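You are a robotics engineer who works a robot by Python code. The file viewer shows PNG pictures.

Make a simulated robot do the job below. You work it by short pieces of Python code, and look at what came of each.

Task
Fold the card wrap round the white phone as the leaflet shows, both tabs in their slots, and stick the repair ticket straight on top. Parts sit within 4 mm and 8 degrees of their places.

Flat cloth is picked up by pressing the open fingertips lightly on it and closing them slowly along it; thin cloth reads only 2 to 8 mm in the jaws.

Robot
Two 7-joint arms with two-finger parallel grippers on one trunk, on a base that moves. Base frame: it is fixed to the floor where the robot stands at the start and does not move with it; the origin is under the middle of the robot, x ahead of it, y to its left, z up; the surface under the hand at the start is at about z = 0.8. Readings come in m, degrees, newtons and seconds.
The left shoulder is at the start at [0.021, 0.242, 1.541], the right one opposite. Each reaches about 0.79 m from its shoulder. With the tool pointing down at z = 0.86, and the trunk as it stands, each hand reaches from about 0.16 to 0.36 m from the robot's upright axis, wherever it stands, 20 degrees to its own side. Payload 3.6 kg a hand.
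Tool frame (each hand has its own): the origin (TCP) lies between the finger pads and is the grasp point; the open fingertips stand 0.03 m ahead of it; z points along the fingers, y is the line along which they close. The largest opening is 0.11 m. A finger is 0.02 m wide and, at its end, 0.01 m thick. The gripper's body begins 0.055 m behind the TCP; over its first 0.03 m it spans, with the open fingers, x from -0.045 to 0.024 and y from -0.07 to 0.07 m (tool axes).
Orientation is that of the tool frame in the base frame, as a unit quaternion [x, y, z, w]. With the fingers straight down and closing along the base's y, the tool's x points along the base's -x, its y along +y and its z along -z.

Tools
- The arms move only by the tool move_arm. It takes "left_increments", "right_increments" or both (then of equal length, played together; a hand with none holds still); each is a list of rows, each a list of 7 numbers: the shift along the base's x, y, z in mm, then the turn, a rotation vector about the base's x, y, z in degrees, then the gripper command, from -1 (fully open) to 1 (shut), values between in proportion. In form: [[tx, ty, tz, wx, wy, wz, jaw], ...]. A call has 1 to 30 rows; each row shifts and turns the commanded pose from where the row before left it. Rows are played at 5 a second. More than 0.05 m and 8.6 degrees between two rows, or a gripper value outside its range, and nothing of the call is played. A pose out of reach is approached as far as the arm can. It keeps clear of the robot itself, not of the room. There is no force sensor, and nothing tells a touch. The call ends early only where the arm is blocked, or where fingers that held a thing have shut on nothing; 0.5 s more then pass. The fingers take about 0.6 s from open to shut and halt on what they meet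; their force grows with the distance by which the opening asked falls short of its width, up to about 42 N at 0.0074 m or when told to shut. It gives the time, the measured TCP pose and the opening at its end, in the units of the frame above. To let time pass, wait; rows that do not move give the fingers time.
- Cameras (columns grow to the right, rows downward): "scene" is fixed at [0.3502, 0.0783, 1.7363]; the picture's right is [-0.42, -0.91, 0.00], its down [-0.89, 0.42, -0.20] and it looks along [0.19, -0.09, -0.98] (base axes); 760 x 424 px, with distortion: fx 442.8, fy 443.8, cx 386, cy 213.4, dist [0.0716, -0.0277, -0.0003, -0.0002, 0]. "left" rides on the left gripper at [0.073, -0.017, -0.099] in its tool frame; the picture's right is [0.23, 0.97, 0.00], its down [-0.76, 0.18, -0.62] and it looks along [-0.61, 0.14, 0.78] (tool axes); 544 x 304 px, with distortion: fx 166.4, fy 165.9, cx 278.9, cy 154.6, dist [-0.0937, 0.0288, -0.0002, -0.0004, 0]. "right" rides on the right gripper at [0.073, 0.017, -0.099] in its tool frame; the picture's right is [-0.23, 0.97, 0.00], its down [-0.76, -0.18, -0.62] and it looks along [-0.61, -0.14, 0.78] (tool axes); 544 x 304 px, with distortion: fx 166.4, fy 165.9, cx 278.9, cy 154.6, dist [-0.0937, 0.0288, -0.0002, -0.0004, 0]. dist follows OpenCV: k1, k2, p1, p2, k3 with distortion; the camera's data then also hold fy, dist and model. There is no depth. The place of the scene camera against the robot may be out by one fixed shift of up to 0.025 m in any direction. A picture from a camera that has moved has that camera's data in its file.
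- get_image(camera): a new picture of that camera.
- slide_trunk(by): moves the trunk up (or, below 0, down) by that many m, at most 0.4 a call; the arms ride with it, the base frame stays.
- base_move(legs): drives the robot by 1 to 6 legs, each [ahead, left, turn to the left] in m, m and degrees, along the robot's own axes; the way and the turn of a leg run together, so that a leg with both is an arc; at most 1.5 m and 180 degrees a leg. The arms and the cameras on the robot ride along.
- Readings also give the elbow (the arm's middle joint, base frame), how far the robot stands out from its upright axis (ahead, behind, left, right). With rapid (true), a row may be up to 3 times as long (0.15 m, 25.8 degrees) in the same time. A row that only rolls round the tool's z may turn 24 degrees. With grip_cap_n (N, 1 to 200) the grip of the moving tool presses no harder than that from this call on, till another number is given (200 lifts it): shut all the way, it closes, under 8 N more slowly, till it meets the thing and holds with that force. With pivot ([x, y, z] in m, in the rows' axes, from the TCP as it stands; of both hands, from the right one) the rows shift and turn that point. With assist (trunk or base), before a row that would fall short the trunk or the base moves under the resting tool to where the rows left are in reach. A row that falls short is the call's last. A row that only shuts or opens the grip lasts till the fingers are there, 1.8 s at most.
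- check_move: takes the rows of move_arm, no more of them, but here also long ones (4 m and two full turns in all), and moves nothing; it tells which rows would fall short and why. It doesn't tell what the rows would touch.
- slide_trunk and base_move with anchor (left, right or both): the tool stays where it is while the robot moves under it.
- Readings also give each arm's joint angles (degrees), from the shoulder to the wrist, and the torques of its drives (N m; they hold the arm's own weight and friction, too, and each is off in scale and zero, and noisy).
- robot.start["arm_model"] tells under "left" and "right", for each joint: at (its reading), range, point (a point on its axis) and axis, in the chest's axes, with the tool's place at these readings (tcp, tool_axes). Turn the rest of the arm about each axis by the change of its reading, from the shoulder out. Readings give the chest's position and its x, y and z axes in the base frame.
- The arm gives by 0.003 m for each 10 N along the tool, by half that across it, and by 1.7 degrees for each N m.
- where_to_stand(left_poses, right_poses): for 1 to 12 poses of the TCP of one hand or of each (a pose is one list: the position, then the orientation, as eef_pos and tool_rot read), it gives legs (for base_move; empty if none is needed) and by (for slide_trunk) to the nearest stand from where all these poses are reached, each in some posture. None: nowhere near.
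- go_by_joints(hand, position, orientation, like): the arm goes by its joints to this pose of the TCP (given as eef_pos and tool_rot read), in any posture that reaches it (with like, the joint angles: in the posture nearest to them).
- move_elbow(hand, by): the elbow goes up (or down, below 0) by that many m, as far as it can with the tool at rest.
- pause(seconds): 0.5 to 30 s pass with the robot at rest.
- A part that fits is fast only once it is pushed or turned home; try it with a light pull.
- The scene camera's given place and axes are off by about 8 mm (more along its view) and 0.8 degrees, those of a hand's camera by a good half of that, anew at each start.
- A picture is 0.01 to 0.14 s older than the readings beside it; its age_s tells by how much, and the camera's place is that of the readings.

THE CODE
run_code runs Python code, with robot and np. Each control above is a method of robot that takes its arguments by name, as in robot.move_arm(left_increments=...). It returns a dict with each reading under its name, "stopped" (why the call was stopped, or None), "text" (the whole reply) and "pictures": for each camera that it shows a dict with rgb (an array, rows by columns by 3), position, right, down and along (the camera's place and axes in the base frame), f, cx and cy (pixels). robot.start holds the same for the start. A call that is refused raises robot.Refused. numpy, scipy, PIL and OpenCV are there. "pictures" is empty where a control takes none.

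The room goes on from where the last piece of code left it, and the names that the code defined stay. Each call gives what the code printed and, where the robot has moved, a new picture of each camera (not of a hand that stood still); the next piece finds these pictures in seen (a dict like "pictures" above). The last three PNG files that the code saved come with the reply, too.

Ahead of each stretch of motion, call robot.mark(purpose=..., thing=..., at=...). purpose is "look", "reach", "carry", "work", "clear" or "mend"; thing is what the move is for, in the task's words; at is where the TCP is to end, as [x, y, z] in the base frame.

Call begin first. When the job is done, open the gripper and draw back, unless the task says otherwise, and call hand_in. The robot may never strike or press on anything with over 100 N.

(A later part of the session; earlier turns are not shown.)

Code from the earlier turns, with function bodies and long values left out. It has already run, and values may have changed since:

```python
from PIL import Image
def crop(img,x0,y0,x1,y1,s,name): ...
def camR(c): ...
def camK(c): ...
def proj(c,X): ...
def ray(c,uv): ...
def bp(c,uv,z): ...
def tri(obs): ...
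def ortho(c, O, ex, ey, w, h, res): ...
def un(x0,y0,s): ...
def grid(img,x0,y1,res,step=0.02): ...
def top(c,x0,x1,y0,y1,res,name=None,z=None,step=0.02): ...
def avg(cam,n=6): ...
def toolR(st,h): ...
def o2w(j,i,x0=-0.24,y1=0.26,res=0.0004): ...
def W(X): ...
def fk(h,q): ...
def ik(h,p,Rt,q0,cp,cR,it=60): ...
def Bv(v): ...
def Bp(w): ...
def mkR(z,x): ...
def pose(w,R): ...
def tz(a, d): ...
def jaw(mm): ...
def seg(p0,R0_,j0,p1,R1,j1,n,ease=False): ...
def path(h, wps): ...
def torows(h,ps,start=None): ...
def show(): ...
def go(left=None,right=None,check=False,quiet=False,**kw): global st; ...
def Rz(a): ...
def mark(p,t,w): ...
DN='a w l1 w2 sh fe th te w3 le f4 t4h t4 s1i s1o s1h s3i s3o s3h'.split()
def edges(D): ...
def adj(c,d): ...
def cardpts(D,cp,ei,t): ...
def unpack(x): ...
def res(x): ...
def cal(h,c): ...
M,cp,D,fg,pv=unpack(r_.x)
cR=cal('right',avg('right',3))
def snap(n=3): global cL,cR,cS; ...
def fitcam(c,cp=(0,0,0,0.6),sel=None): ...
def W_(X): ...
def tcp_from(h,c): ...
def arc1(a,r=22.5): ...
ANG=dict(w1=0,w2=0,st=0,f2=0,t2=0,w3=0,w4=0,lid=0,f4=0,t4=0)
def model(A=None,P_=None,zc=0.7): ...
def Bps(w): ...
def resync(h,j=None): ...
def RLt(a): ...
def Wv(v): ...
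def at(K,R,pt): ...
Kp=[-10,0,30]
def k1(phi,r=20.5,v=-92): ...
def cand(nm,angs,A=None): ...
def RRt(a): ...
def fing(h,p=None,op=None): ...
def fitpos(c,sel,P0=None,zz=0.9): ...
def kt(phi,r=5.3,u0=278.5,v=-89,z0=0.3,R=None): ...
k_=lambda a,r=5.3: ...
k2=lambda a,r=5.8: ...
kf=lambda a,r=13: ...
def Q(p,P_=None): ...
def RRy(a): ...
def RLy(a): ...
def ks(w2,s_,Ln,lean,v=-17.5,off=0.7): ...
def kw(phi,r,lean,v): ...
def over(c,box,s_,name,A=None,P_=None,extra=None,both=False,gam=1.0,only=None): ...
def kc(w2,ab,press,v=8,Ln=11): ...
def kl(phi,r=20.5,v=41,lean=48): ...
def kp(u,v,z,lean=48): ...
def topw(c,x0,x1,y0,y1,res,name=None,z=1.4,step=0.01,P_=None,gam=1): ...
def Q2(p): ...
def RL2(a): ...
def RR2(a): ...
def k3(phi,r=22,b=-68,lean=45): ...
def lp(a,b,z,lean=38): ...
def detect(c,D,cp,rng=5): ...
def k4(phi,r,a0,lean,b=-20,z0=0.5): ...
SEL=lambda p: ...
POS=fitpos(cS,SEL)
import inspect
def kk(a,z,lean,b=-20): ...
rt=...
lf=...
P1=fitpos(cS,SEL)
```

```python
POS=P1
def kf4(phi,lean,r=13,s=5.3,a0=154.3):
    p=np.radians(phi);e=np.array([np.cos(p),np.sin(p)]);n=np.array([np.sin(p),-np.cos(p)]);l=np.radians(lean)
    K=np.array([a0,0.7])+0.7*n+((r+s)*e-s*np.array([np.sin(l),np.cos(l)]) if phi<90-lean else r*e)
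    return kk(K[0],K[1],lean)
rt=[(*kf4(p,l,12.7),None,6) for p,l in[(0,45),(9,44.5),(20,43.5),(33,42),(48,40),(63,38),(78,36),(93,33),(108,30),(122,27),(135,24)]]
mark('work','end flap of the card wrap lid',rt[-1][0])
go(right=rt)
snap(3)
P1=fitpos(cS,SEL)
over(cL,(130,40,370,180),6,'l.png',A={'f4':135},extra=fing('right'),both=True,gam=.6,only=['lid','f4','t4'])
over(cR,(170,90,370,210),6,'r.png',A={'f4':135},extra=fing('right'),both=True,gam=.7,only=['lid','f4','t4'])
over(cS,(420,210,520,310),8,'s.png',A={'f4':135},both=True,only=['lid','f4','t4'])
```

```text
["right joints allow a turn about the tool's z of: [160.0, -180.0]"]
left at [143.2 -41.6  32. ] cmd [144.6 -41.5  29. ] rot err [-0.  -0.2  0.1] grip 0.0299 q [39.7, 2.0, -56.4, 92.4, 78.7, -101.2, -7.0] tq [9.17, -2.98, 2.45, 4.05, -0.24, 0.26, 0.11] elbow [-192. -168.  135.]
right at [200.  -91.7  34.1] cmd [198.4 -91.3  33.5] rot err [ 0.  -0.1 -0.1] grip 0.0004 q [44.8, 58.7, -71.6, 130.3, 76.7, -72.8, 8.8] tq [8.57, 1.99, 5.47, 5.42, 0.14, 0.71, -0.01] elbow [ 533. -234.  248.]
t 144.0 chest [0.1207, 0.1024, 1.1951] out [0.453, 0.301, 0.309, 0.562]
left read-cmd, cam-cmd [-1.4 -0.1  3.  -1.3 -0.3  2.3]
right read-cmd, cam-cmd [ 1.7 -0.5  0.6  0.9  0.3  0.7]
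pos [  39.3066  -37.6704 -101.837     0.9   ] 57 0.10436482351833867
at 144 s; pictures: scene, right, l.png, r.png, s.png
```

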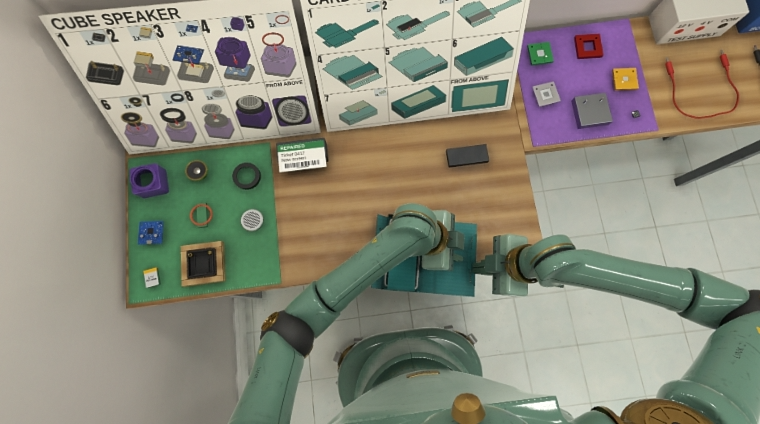

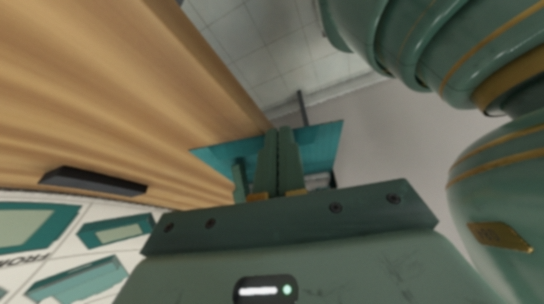

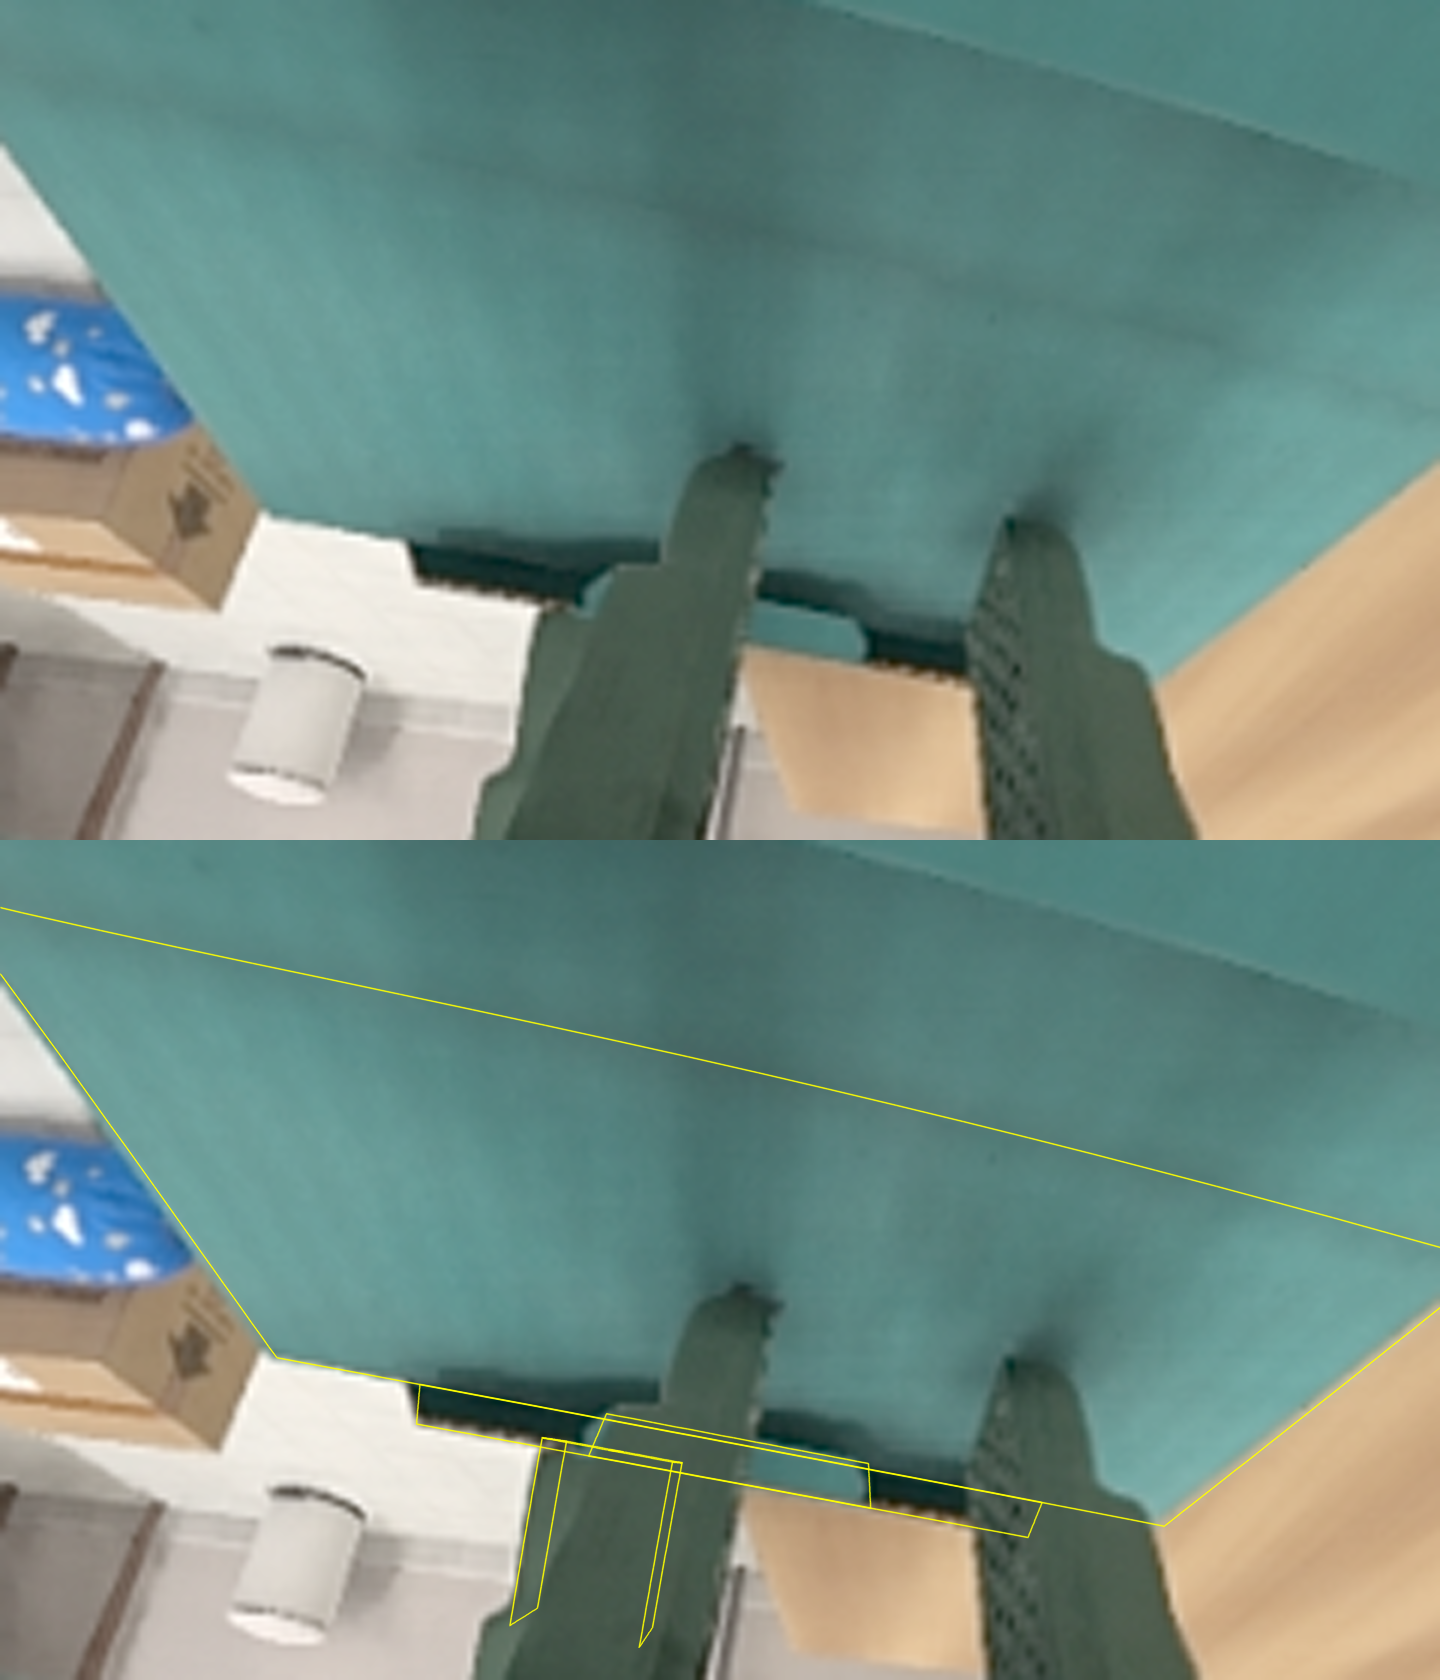

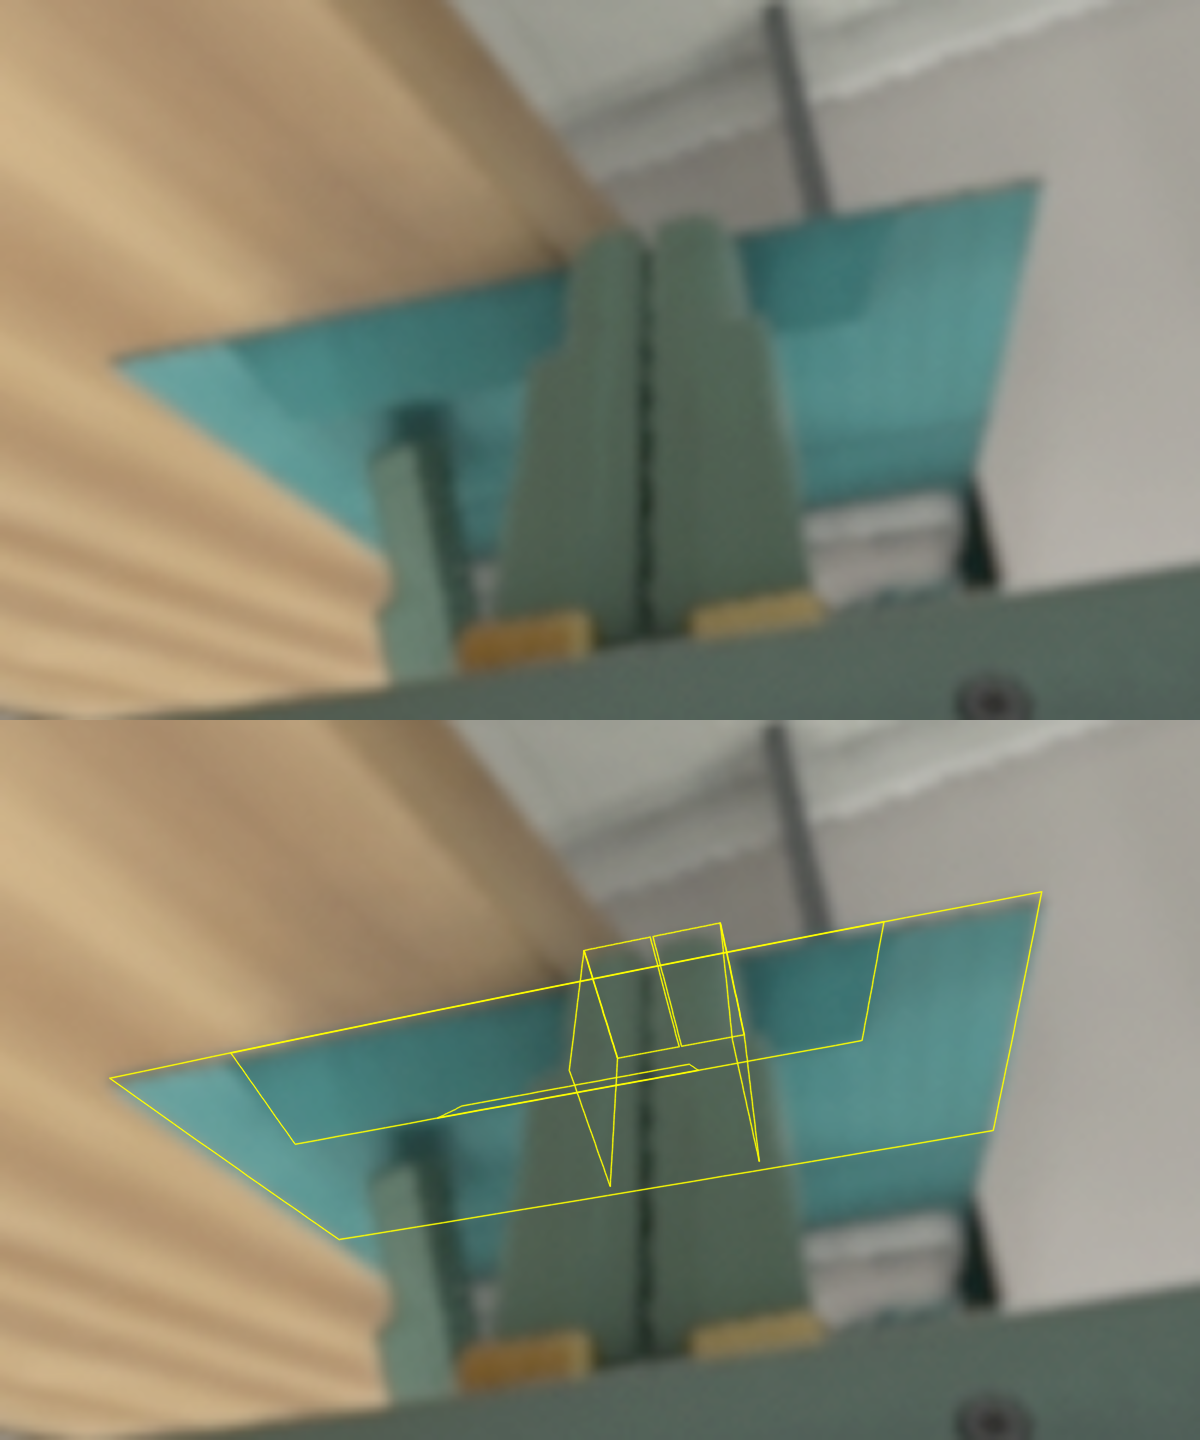

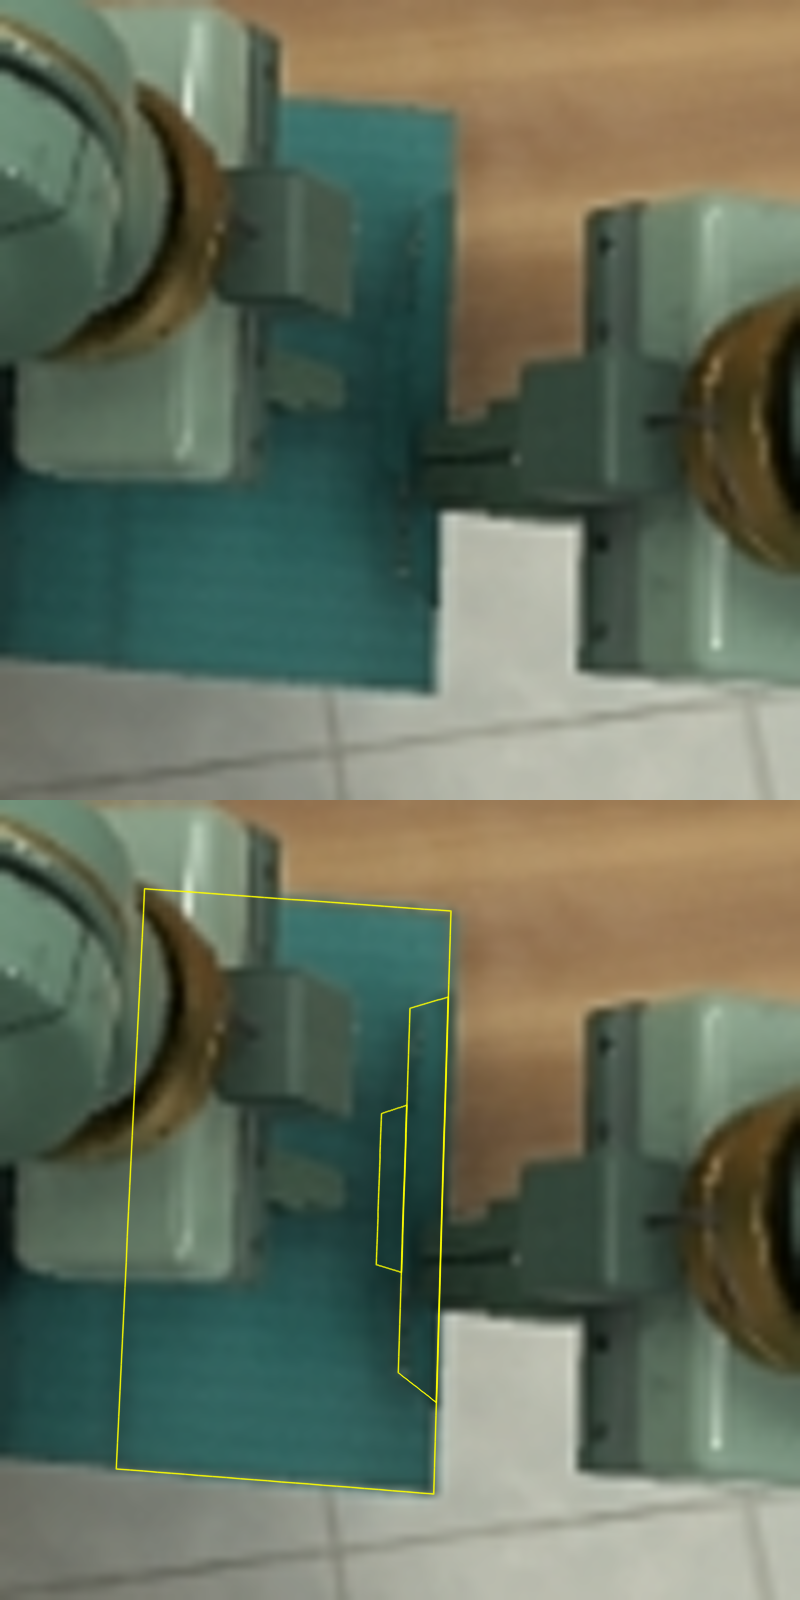

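```python
POS=[39.5,-37.9,-101.72]
go(right=[(*kf4(142,23,12.7),None,6),(None,None,None,6)],quiet=True)
rt=[(*kf4(112,28,13),None,10),(*kf4(80,35,13),None,10),(*kk(161,6,41,-22),None,10),(*kk(159,-4,44,-24),None,12),(*kk(152,-10,45,-25),None,12),(*kk(146.3,-10.5,45,-25),None,12)]
lf=[(None,None,None,5),(None,None,None,5),(*lp(108,18,10,31),None,15),(*lp(85,16,34,34),None,40),(*lp(45,13,43,39),None,45),(*lp(5,11,41,43),None,45),(*lp(-14,10,35,45),None,25),(*lp(-15,10,31,45),None,6),(*lp(-15,10,28,45),None,2)]
go(left=lf,right=rt,check=True)
mark('reach','lid of the card wrap',rt[-1][0])
go(left=lf,right=rt)
snap(3)
ANG['f4']=73
P1=fitpos(cS,SEL)
over(cL,(130,40,400,200),5,'l.png',extra=fing('right'),both=True,gam=.6)
over(cR,(170,90,370,210),6,'r.png',extra=fing('right'),both=True,gam=.7,only=['lid','f4','t4'])
over(cS,(360,200,520,310),7,'s.png',both=True)
```

```text
["right joints allow a turn about the tool's z of: [160.0, -180.0]"]
10 every row is in reach
["left joints allow a turn about the tool's z of: [150.0, -200.0]", "right joints allow a turn about the tool's z of: [200.0, -140.0]"]
left at [ 12.1 -21.1  57.3] cmd [ 13.  -22.2  56.3] rot err [ 0.   0.1 -0. ] grip 0.0294 q [31.6, 22.0, -39.2, 104.3, 99.6, -97.5, -24.8] tq [9.19, 1.56, 3.4, 5.26, 0.27, 0.46, 0.04] elbow [-304. -206.  132.]
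right at [205.4 -97.5   4.4] cmd [204.4 -97.6   3.6] rot err [-0.  -0.   0.3] grip 0.0004 q [32.6, 65.3, -69.4, 121.3, 83.8, -35.2, -30.5] tq [6.84, 6.55, 5.14, 5.32, 0.33, 0.49, 0.04] elbow [ 550. -282.  253.]
t 146.8 chest [0.1212, 0.1022, 1.1949] out [0.48, 0.301, 0.414, 0.585]
left read-cmd, cam-cmd [-0.8  1.1  1.   0.9 -1.   0.1]
right read-cmd, cam-cmd [1.  0.1 0.8 0.  0.6 0.9]
pos [  39.3034  -37.6557 -101.8085    0.9   ] 79 0.12755930075761246
at 147 s; pictures: scene, right, left, l.png, r.png, s.png
```

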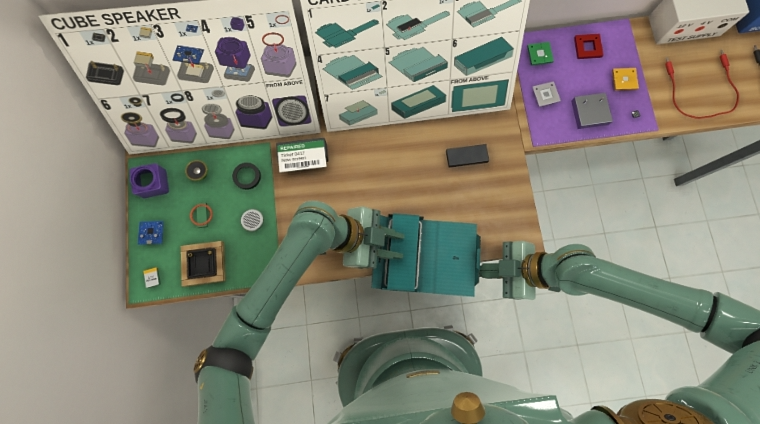

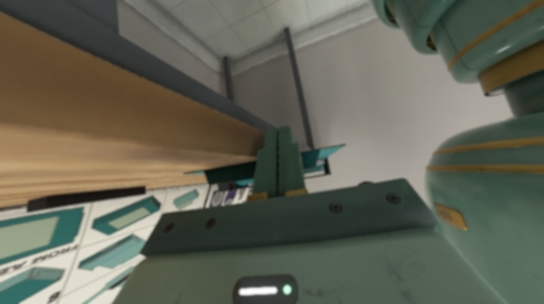

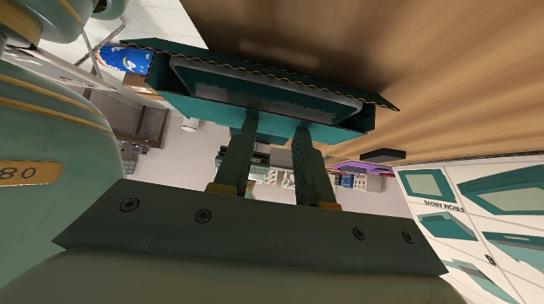

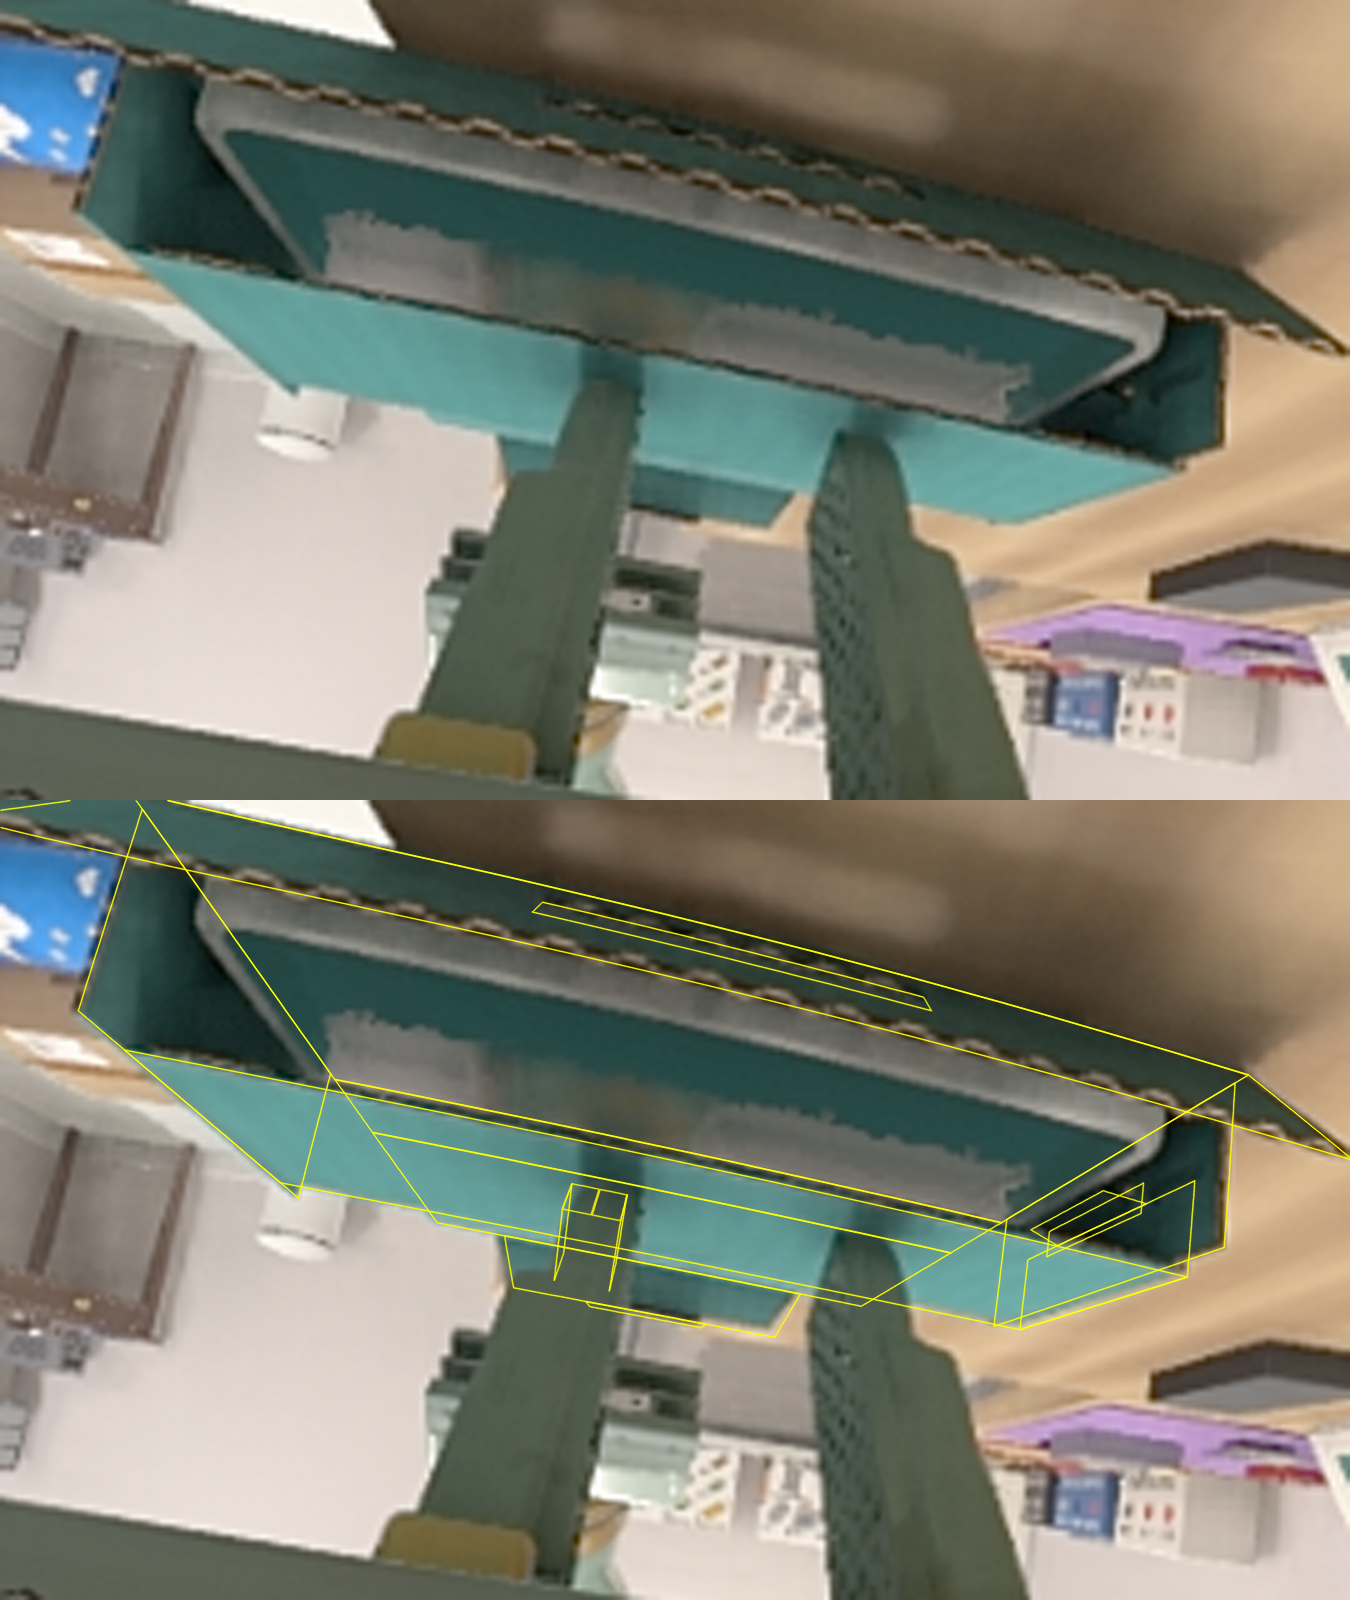

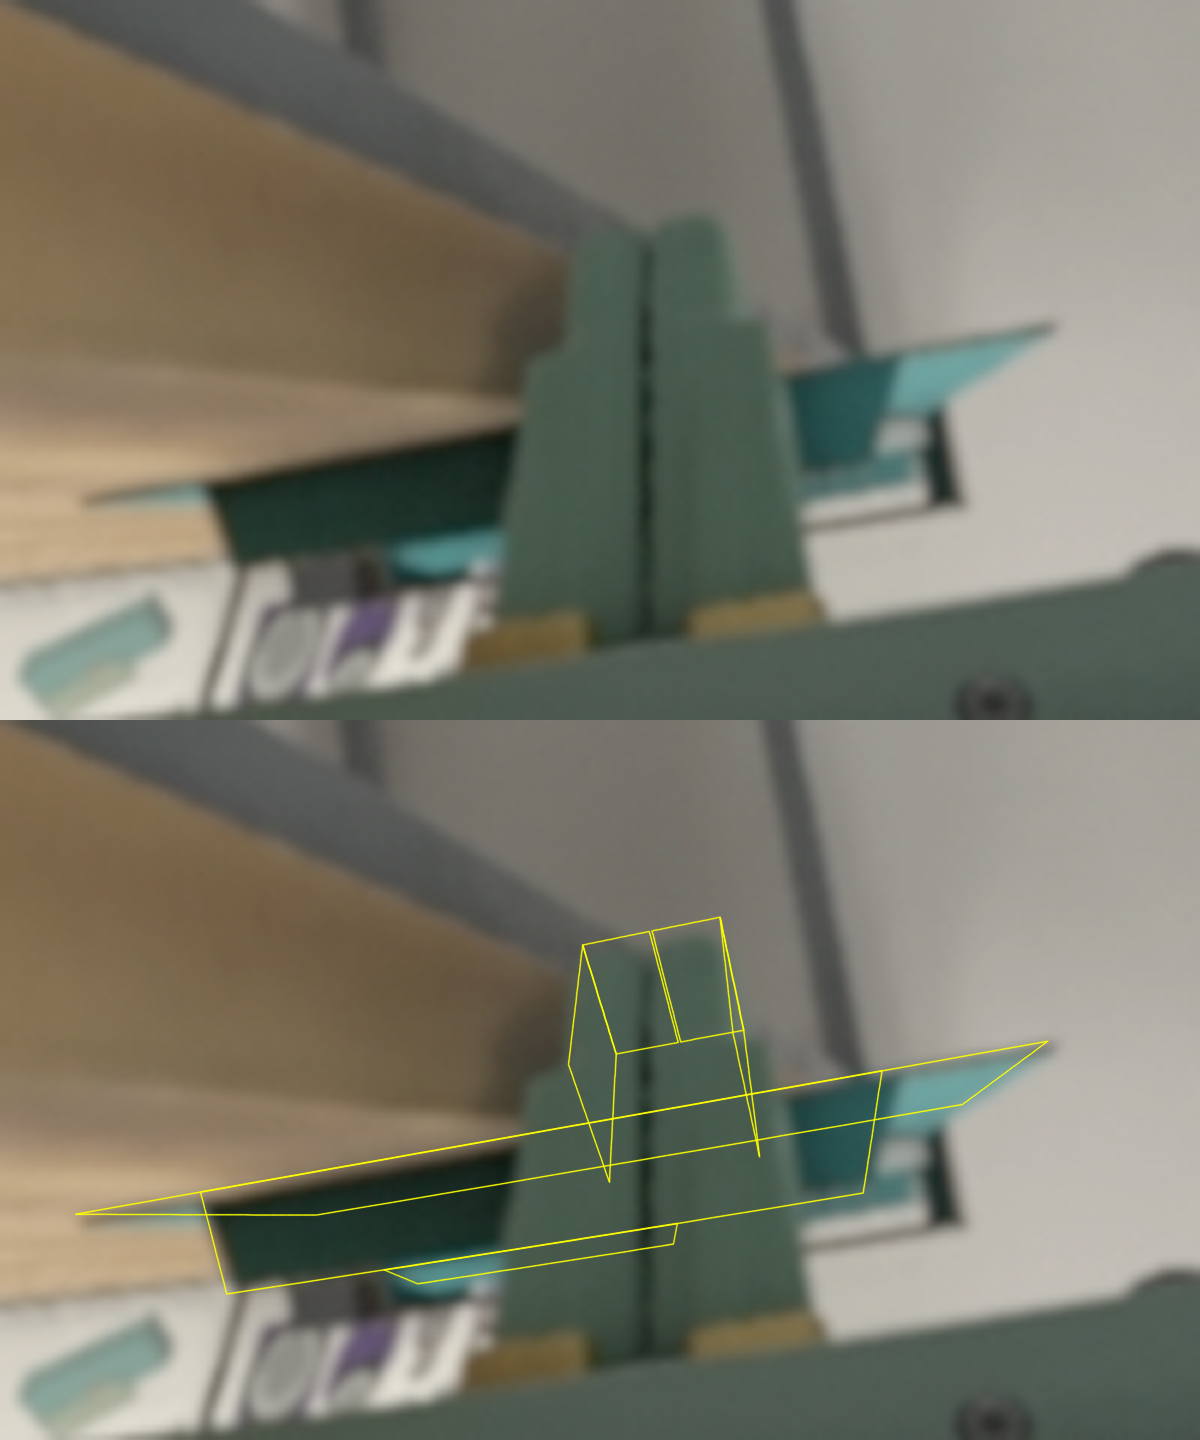

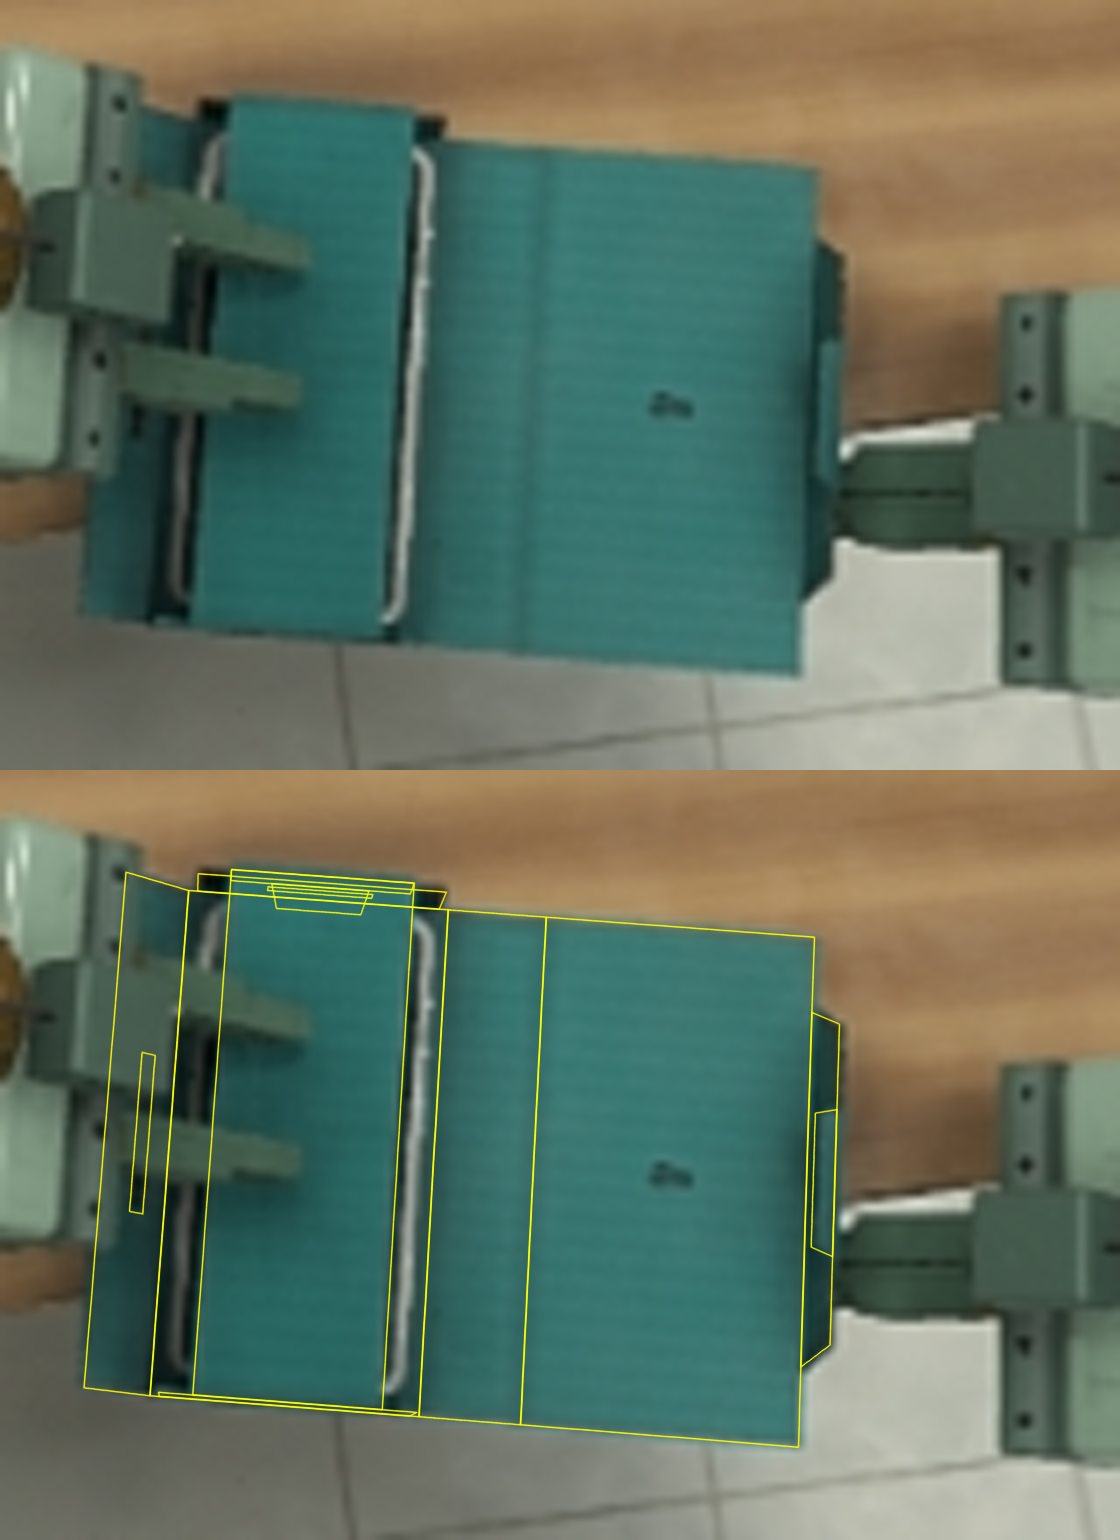

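```python
POS=[39.35,-37.7,-101.8]
def lidK(t1,ab,lean,L=71.7,s=12.3):
    p=np.radians(ab);e=np.array([np.cos(p),np.sin(p)]);n=np.array([np.sin(p),-np.cos(p)]);l=np.radians(lean)
    Hh=np.array([40.5,0.7])+30.5*np.array([np.cos(np.radians(t1)),np.sin(np.radians(t1))])+0.7*n
    if ab<90-lean:return Hh+(L+s)*e-s*np.array([np.sin(l),np.cos(l)])
    if ab<=180-lean:return Hh+L*e
    return Hh+(L-20)*e+20*np.array([-np.cos(l),np.sin(l)])
def kl4(t1,ab,lean,b=-25,L=71.7): K=lidK(t1,ab,lean,L);return kk(K[0],K[1],lean,b)
rt=[(*kl4(t1,ab,l),None,25) for t1,ab,l in[(0.5,1,45),(3,5,45),(6.5,11,45),(11,19,45),(16,27.5,45),(21,36,45),(26,45,45),(31.5,54,44),(37,63,43),(42.5,72,42),(48,81,41),(53.5,90,40),(59,99,39),(64,108,38),(68,115,37),(70,119,36.5)]]
go(right=rt,check=True)
mark('work','lid of the card wrap',rt[-1][0])
go(right=rt)
snap(3)
ANG.update(w4=70,lid=49,t4=80,f4=72)
over(cL,(130,40,400,200),5,'l.png',extra=fing('right'),both=True,gam=.6,only=['w4','lid','f4','t4','w3'])
over(cR,(150,50,390,190),5,'r.png',extra=fing('right'),both=True,gam=.7,only=['w4','lid','f4','t4'])
over(cS,(360,190,520,310),7,'s.png',both=True)
```

```text
16 every row is in reach
["right joints allow a turn about the tool's z of: [150.0, -200.0]"]
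left at [ 12.1 -20.9  57.1] cmd [ 13.  -22.2  56.3] rot err [-0.1  0.   0.1] grip 0.0301 q [31.6, 22.0, -39.2, 104.2, 99.7, -97.5, -24.8] tq [10.17, 1.01, 3.5, 5.05, 0.27, 0.59, 0.0] elbow [-304. -206.  132.]
right at [ 76.  -71.3 110.7] cmd [ 75.  -70.7 110.6] rot err [0.2 0.2 0.2] grip 0.0004 q [53.9, 41.1, -71.0, 131.1, 77.3, -76.2, 23.8] tq [9.85, 0.17, 5.84, 4.29, -0.01, 0.57, -0.06] elbow [ 466. -163.  225.]
t 150.4 chest [0.1212, 0.1023, 1.1949] out [0.481, 0.301, 0.414, 0.496]
left read-cmd, cam-cmd [-0.9  1.3  0.8  0.8 -0.7 -0. ]
right read-cmd, cam-cmd [ 1.  -0.6  0.1 -0.3 -0.  -0.3]
at 150 s; pictures: scene, right, l.png, r.png, s.png
```

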